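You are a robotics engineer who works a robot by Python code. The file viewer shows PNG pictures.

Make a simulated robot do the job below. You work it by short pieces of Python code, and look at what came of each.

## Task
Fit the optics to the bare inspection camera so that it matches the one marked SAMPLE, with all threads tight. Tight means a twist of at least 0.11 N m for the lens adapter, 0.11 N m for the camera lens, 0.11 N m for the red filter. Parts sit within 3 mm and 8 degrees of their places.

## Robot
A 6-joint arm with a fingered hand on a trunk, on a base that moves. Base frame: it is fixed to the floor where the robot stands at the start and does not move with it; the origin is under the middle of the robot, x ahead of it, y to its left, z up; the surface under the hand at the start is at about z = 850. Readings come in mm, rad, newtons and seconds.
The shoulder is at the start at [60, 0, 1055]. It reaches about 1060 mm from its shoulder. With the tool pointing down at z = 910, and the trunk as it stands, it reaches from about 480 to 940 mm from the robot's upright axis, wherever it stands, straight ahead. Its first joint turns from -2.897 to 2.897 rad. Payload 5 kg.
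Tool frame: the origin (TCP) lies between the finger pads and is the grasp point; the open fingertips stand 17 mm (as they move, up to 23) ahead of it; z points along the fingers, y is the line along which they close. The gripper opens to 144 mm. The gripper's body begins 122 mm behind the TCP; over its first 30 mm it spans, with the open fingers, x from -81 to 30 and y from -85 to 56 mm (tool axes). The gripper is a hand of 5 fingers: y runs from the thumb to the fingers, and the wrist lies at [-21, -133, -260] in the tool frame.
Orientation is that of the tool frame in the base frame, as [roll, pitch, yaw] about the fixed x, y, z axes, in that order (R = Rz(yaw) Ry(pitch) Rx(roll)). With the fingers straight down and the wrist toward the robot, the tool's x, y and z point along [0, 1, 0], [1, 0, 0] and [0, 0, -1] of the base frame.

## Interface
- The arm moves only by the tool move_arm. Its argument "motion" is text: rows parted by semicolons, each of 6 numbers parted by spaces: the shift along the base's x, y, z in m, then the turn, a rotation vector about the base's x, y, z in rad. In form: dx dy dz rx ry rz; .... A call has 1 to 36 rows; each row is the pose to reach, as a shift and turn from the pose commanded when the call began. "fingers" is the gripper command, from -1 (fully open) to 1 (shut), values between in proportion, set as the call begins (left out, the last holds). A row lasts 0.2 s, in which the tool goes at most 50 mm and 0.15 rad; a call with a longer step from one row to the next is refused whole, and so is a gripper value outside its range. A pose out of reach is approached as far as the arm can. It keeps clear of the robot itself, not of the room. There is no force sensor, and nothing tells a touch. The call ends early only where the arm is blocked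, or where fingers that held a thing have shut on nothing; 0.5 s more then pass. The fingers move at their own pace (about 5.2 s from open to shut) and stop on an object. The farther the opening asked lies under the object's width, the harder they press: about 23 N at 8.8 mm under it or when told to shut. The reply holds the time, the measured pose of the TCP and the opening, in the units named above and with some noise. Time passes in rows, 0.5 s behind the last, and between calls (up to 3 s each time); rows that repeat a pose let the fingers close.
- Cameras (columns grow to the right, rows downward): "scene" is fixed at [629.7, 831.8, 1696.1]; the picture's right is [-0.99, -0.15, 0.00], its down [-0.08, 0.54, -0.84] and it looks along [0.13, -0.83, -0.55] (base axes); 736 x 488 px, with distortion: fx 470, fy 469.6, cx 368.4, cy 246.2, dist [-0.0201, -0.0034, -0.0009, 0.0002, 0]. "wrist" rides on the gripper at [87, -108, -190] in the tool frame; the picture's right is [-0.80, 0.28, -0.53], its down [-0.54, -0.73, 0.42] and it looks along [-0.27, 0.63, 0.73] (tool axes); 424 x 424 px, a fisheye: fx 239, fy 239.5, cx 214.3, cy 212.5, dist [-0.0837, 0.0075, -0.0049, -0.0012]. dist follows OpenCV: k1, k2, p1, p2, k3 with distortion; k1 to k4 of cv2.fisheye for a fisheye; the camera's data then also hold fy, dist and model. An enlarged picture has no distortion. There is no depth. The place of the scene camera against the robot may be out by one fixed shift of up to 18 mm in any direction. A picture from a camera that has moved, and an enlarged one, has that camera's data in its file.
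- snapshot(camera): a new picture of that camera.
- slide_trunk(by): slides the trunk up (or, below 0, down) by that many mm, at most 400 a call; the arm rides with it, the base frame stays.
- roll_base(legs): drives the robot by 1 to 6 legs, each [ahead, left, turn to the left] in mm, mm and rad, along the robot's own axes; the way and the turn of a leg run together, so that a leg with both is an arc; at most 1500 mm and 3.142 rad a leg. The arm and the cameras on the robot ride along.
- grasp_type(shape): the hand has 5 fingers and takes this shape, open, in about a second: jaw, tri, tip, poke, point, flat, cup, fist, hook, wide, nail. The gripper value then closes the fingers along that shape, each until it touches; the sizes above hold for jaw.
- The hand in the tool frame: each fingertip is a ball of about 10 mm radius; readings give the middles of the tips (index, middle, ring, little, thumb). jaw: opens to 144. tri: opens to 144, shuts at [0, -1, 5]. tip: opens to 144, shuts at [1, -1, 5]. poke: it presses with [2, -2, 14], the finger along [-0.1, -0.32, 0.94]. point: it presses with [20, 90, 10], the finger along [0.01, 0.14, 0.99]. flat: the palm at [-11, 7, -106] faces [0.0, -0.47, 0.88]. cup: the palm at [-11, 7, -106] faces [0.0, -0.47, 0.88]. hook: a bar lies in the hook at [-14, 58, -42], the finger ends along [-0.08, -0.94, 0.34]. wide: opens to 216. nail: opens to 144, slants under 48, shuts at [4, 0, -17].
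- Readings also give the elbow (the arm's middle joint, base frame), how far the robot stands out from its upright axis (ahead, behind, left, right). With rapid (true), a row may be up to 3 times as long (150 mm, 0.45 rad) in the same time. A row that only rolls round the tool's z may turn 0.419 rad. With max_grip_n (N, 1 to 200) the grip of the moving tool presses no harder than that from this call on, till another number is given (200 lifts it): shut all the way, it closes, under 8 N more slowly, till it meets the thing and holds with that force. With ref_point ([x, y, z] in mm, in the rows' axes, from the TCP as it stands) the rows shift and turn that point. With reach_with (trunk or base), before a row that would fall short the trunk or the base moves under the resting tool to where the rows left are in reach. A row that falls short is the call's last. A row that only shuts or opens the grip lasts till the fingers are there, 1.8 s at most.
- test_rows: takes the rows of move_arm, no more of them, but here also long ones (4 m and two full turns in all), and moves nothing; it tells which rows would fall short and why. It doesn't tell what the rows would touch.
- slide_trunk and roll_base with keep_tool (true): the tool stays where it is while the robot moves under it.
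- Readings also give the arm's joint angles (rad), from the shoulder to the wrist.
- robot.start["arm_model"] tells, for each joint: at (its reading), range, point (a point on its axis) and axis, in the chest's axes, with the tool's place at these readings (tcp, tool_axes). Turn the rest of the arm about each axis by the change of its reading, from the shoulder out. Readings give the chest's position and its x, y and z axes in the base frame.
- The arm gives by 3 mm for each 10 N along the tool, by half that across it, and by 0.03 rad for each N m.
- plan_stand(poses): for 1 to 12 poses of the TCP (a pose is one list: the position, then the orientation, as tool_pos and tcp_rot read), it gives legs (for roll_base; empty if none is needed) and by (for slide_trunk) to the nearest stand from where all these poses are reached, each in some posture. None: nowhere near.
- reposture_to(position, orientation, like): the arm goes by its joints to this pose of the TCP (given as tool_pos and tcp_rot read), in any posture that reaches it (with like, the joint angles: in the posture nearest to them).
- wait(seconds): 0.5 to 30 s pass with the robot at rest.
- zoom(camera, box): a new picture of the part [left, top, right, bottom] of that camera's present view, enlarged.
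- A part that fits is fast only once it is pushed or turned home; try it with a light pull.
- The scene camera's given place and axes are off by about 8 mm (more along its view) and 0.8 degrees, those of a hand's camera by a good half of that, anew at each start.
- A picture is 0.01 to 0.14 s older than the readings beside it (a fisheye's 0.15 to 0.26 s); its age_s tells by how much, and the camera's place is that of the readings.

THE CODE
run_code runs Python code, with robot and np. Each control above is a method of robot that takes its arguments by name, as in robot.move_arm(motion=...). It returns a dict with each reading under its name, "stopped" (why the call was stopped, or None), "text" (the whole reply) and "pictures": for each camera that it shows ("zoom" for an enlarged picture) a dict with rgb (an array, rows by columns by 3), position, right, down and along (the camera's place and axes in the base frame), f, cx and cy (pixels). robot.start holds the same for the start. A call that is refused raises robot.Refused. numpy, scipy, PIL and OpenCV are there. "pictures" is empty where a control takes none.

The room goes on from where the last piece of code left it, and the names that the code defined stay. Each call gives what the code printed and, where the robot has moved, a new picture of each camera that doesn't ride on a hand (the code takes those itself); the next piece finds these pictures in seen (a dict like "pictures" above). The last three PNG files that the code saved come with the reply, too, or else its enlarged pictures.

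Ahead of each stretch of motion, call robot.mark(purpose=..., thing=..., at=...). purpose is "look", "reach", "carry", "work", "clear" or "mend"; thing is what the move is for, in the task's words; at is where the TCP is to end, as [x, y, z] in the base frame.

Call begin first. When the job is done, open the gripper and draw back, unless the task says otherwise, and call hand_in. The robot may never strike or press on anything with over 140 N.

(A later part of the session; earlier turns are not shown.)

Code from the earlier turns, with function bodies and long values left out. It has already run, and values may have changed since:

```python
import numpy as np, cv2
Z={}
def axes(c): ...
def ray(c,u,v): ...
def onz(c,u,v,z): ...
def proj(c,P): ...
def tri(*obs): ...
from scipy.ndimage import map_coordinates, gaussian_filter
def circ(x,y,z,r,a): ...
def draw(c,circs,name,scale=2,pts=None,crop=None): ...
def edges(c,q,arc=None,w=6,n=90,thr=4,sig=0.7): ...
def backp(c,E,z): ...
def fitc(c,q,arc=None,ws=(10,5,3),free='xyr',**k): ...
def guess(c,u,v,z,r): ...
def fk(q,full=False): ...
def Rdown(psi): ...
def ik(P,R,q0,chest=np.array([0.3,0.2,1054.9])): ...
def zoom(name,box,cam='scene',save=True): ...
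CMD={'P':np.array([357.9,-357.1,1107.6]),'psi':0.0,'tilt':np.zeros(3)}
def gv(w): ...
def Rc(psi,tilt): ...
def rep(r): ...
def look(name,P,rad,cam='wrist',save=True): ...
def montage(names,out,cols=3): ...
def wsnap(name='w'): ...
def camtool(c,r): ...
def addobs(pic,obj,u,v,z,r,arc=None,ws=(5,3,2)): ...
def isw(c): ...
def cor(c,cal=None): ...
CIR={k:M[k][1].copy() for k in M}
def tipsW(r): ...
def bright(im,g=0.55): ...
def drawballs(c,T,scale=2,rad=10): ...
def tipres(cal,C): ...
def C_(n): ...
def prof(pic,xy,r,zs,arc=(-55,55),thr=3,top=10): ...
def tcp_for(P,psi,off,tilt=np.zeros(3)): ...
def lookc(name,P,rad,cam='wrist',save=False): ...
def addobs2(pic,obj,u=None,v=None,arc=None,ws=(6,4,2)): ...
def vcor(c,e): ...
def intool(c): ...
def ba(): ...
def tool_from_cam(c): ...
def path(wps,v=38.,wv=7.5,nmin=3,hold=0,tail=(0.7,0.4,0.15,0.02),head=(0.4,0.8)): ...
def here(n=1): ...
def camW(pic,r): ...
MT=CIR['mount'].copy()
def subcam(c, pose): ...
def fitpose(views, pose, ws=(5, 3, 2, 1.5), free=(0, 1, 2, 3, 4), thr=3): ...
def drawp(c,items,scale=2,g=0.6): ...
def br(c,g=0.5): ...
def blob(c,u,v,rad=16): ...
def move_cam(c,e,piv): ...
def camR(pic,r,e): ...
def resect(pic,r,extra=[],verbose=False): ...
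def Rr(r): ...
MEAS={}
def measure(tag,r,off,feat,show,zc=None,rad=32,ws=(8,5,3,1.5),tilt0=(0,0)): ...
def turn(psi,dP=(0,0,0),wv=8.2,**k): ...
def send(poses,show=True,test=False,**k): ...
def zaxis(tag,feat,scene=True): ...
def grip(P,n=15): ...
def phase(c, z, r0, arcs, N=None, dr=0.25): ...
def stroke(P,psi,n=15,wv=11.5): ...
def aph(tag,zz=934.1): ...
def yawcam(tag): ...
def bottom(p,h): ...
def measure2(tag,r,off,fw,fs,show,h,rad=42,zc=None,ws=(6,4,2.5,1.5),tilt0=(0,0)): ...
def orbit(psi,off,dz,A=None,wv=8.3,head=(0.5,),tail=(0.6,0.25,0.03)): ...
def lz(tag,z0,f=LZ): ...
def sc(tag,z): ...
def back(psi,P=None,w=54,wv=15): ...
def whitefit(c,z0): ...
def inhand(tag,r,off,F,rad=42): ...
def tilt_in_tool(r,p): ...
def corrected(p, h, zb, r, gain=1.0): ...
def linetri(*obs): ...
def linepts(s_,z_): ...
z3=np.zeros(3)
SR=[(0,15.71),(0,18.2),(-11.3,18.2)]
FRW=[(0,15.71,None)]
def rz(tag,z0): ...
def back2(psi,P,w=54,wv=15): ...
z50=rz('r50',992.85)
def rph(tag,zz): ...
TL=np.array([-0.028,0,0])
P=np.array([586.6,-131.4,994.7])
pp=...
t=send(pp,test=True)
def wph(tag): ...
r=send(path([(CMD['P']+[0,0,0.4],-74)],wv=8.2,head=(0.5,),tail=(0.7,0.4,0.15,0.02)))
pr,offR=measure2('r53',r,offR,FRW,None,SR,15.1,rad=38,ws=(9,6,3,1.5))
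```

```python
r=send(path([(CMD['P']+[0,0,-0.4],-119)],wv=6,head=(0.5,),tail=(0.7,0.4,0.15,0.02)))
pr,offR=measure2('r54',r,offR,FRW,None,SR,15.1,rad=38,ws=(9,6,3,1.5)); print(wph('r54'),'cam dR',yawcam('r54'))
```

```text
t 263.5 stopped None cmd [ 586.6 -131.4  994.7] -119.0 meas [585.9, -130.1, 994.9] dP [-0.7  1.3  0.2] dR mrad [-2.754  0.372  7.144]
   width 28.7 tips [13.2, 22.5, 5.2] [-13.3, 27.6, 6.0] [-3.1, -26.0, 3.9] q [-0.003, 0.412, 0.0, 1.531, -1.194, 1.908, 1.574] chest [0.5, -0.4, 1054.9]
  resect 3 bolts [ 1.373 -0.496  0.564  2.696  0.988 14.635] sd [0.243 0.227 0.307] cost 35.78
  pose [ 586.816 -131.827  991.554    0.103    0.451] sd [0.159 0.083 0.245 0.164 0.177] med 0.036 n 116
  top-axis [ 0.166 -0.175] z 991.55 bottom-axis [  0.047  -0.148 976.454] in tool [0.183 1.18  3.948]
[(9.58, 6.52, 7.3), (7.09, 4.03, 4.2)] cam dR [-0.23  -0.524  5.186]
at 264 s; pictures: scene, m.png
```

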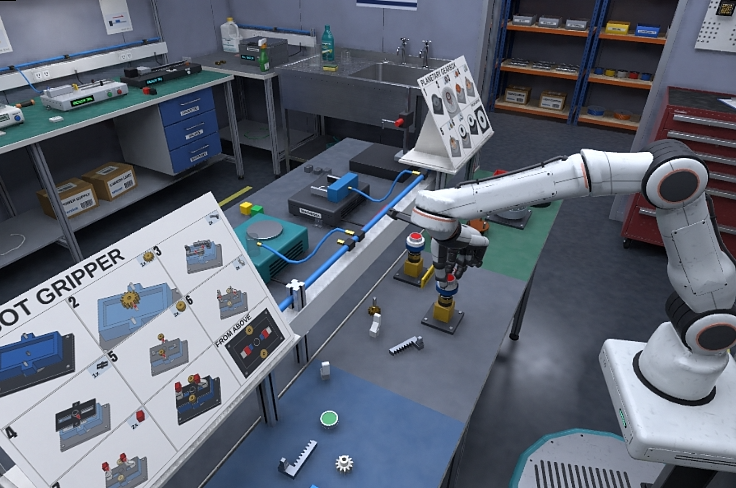

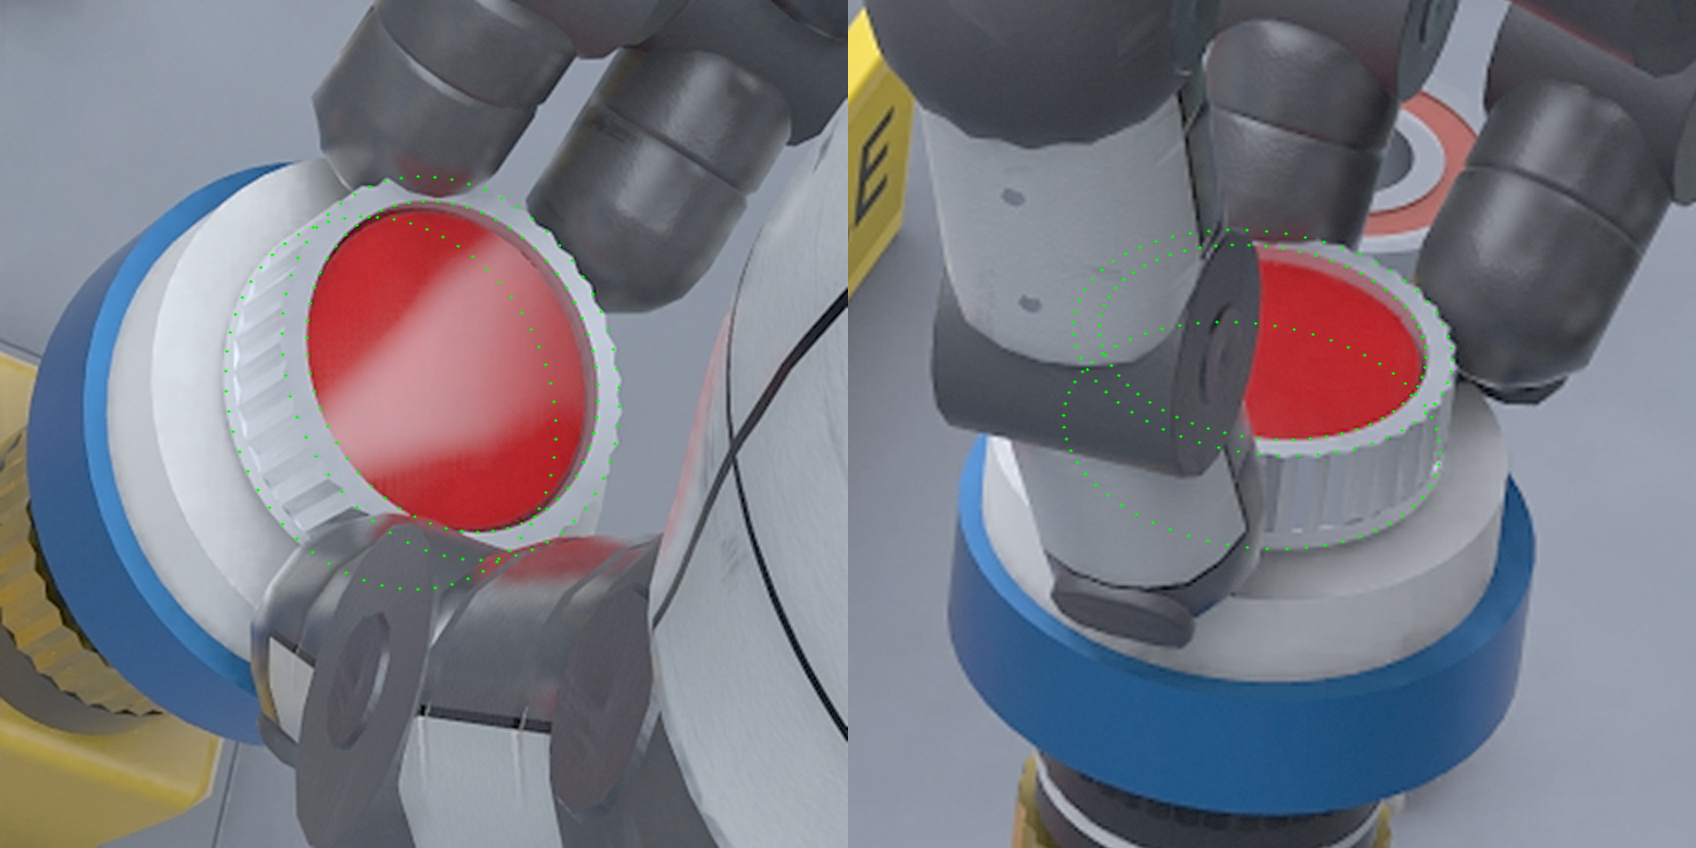

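```python
def rph2(tag): return phase(C_(tag+'s'),991.55-4.5,18.1,[(10,60)],36)
print(rph2('r54'))
r=send(path([(CMD['P'],-134)],wv=4.5,head=(0.6,),tail=(0.7,0.4,0.1,0.01)))
pr,offR=measure2('r55',r,offR,FRW,None,SR,15.1,rad=38,ws=(9,6,3,1.5)); print(wph('r55'),rph2('r55'),'cam dR',yawcam('r55'))
```

```text
(36, 0.37, 0.9)
t 265.0 stopped None cmd [ 586.6 -131.4  994.7] -134.0 meas [588.1, -131.7, 994.7] dP [ 1.5 -0.3  0. ] dR mrad [-1.088 -1.727  9.945]
   width 28.8 tips [11.9, 22.0, 5.3] [-13.3, 27.6, 6.0] [1.8, -25.3, 4.8] q [0.024, 0.504, 0.0, 1.391, -1.22, 2.126, 1.62] chest [1.8, -0.8, 1054.5]
  resect 3 bolts [0.352 0.01  1.033 0.566 0.026 4.561] sd [0.241 0.232 0.313] cost 4.16
  pose [ 586.83  -131.742  992.041    0.117    0.107] sd [0.224 0.056 0.309 0.233 0.206] med 0.037 n 97
  top-axis [ 0.18 -0.09] z 992.04 bottom-axis [  0.152  -0.059 976.941] in tool [-1.149  1.049  3.721]
[(5.83, 6.76, 3.2), (3.33, 4.26, 3.4)] (36, 1.06, 1.2) cam dR [-3.986 -2.838  9.513]
at 265 s; pictures: scene, m.png
```

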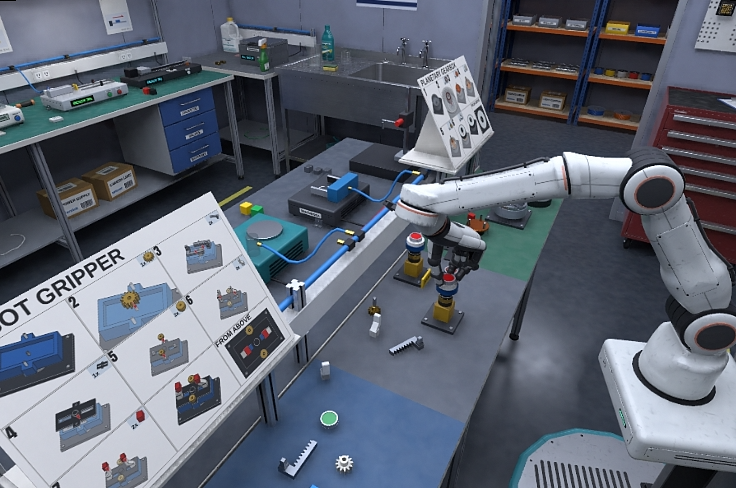

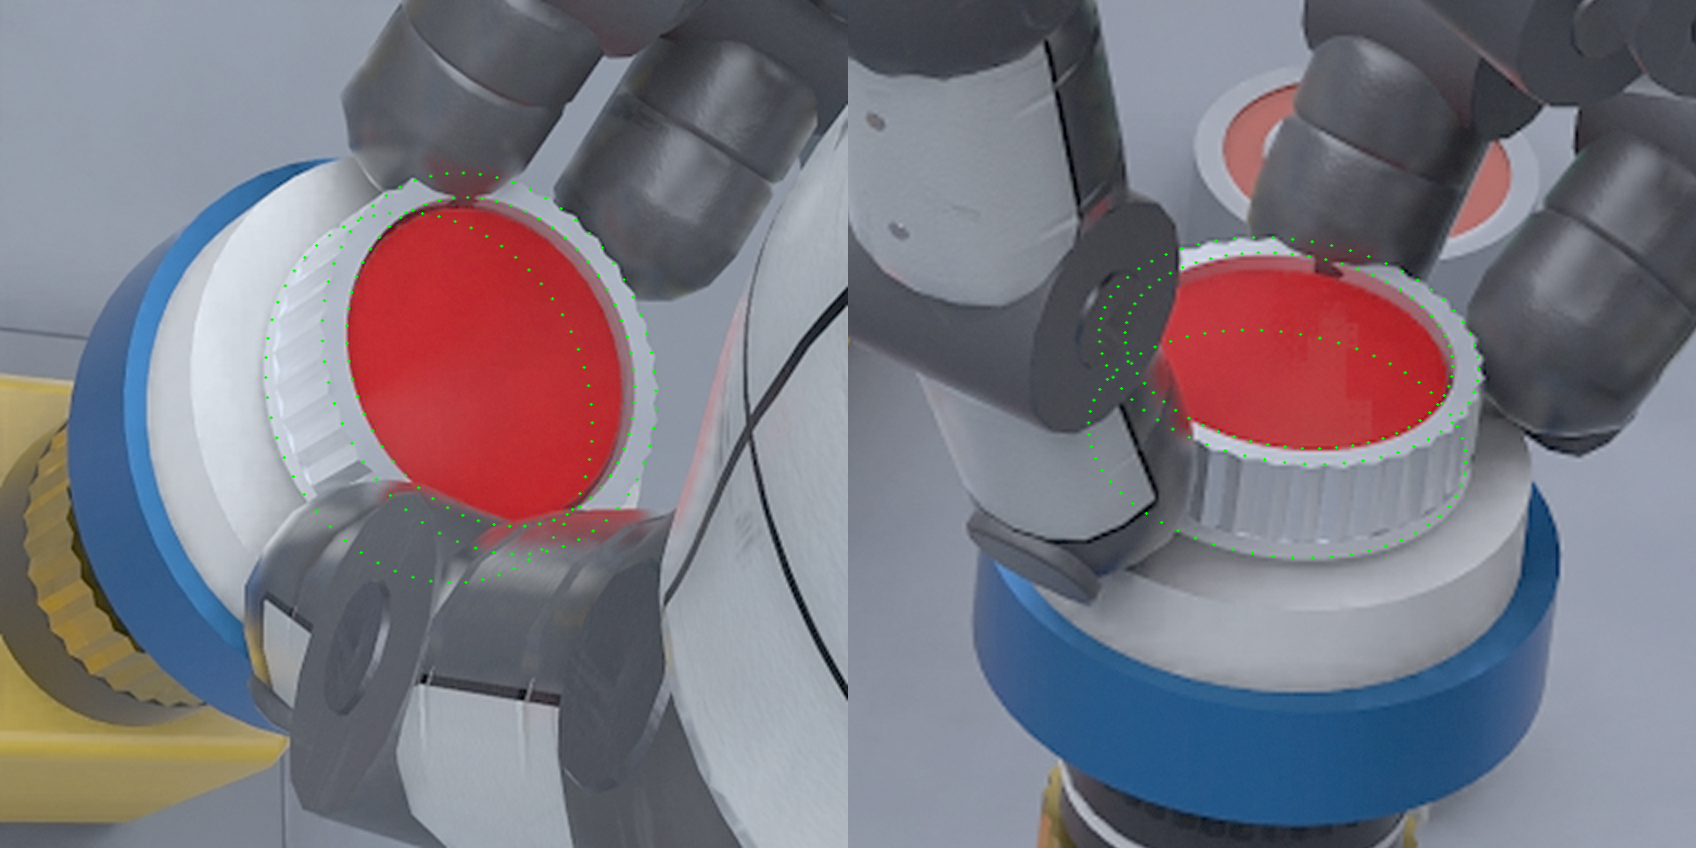

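```python
robot.mark(purpose='clear',thing='red filter',at=[520,-150,1110])
r=send(here(1),fingers=gv(62))
r=send(path([(CMD['P']+[0,0,35],-130,CMD['tilt']*0.5),([520,-150,1110],-100,z3)],v=28,wv=7),fingers=gv(100))
lookc('f_new',[*MT[:2],935],80,'scene'); lookc('f_smp',[*CIR['sred'][:2],935],80,'scene'); sc('f',960); lookc('f2s',[*CIR['sred'][:2],960],48,'scene')
for tag,xy in (('fs',MT[:2]),('f2s',CIR['sred'][:2])):
    c=br(C_(tag),0.7); o=[]
    for nm,z0,f in [('mount base',910.1,(0,18.5,(-60,60))),('lens line',940.6,(0,17.04,(-60,60))),('blue bottom',956,(0,27.97,(-70,70))),('white top',980,(0,25.03,(-100,100))),('filter top',991.8,(0,15.71,None))]:
        q,e=fitc(c,[*xy,z0,f[1]],arc=f[2],free='z',ws=(3,2,1.5)); o.append((nm,round(float(q[2]),1)))
    print(tag,o)
print('adapter phase',phase(C_('fs'),921.85,18.2,[(-55,55)],36))
montage([Z['f_new']['rgb'][:,150:586],Z['f_smp']['rgb'][:,150:586]],'mf')
zoom('z1b',[340,210,500,370],save=False); zoom('nearb',[200,390,420,488],save=False); zoom('farb',[430,160,570,280],save=False)
montage(['z1','z1b','near','nearb','far','farb'],'mg',cols=2)
```

```text
t 266.7 stopped None cmd [ 586.6 -131.4  994.7] -134.0 meas [586.1, -131.1, 995.4] dP [-0.5  0.3  0.7] dR mrad [-1.121 -0.306 -2.055]
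   width 62.2 tips [12.3, 41.2, 6.5] [-12.8, 40.2, 5.1] [0.9, -42.5, 3.8] q [0.024, 0.508, 0.0, 1.388, -1.22, 2.133, 1.623] chest [1.8, -0.7, 1054.5]
t 269.0 stopped None cmd [ 520. -150. 1110.] -100.0 meas [520.6, -151.1, 1109.3] dP [ 0.6 -1.1 -0.7] dR mrad [ 0.401 -0.071 -2.467]
   width 100.9 tips [12.4, 59.5, 5.5] [-11.9, 60.5, 4.9] [0.0, -61.1, 3.3] q [0.033, 0.033, 0.0, 1.721, -1.211, 1.822, 1.225] chest [1.3, -0.8, 1054.5]
fs [('mount base', 909.9), ('lens line', 940.3), ('blue bottom', 955.6), ('white top', 979.6), ('filter top', 991.7)]
f2s [('mount base', 910.0), ('lens line', 940.5), ('blue bottom', 955.9), ('white top', 980.2), ('filter top', 991.9)]
adapter phase (36, 7.01, 9.7)
at 269 s; pictures: scene, mf.png, mg.png
```

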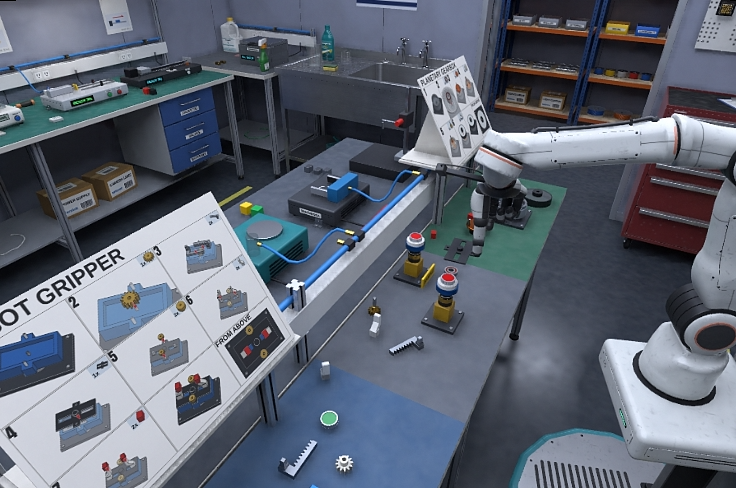

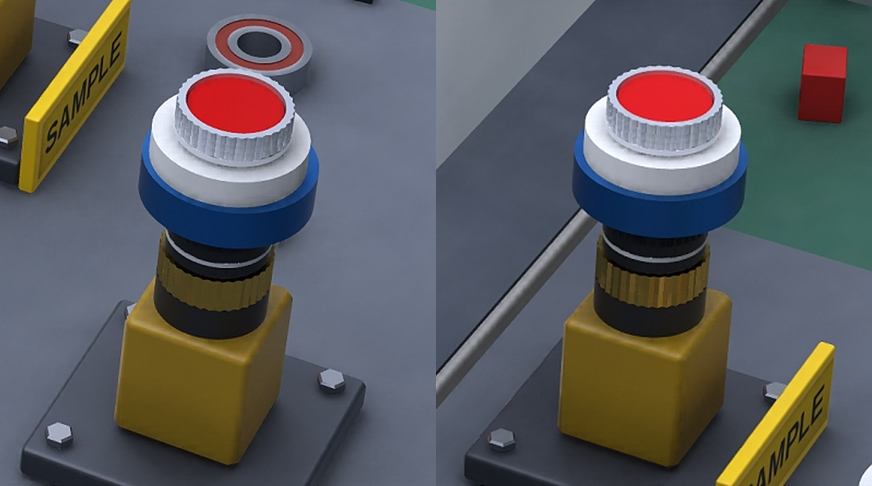

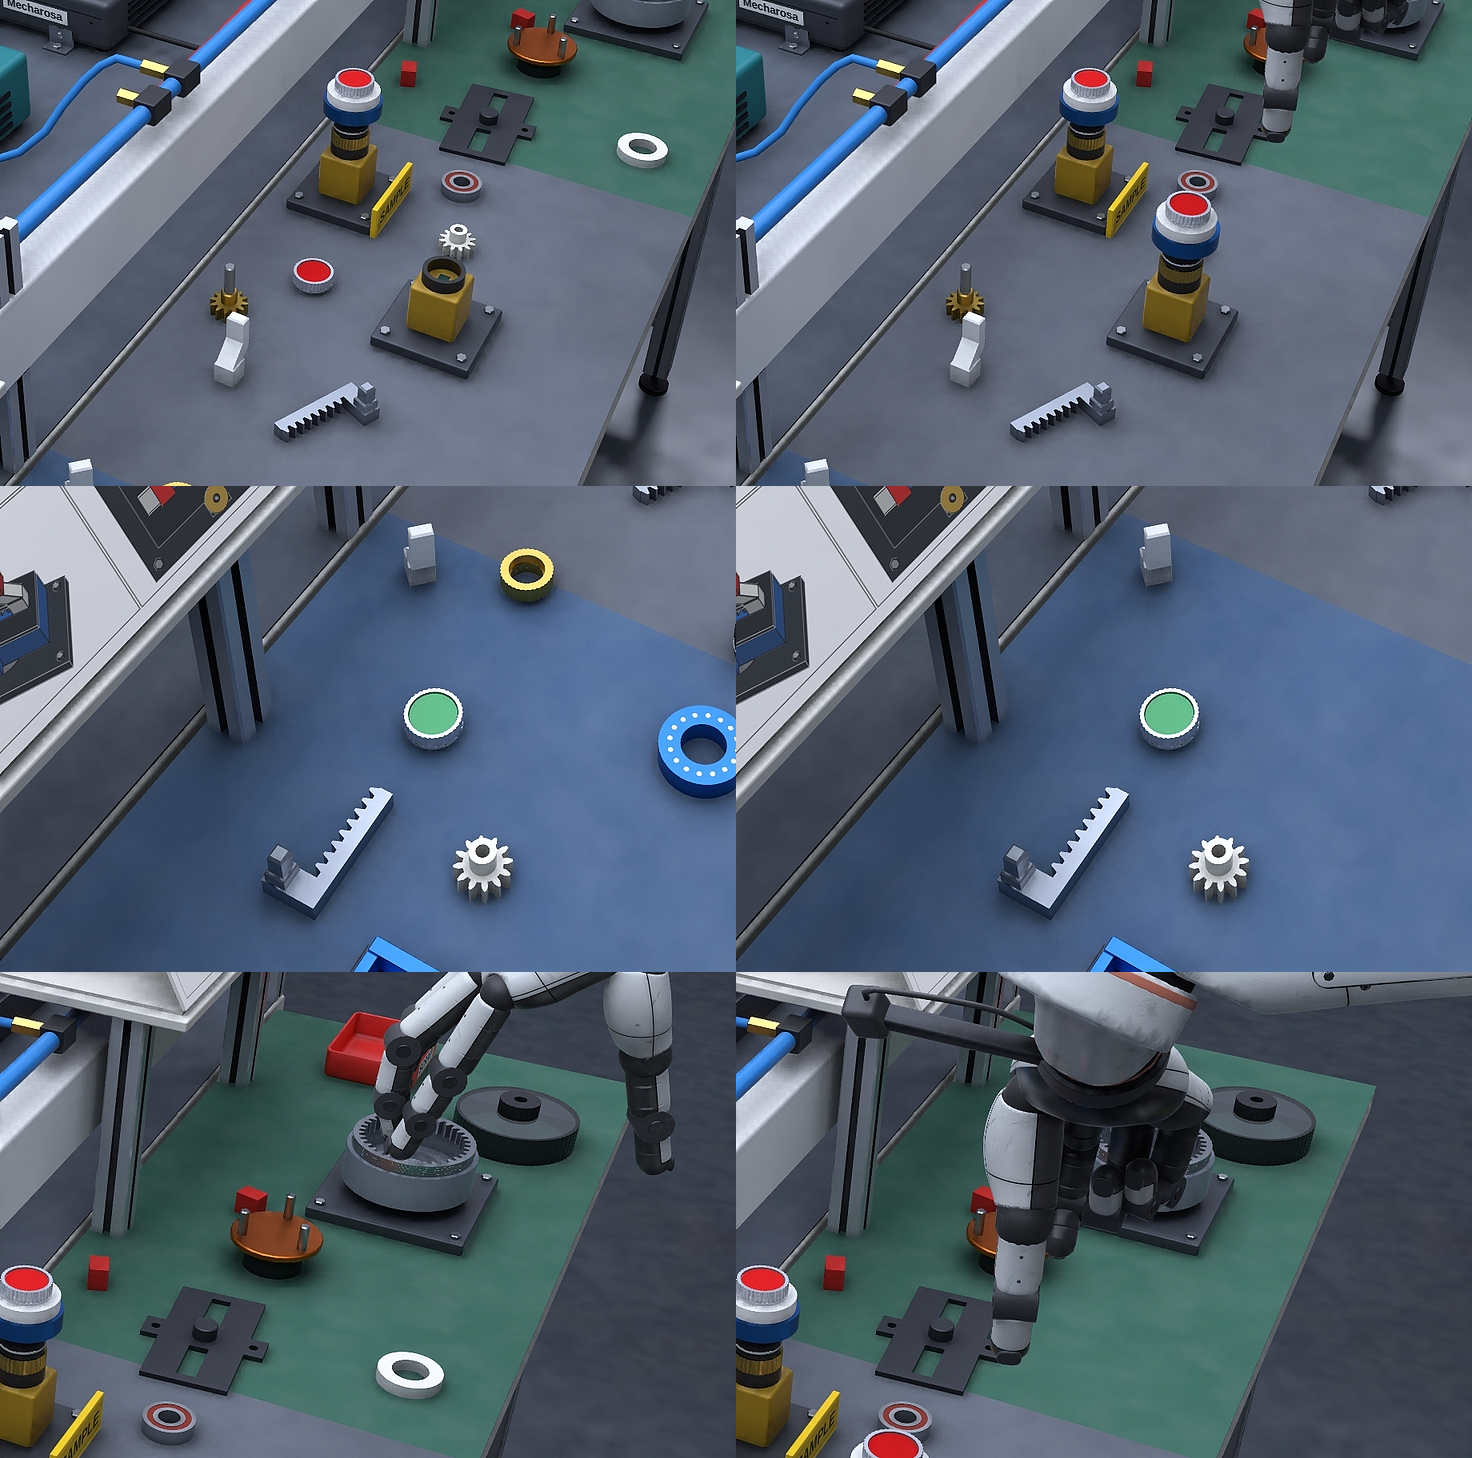

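Request:
hand_in()

```text
Handed in.
```

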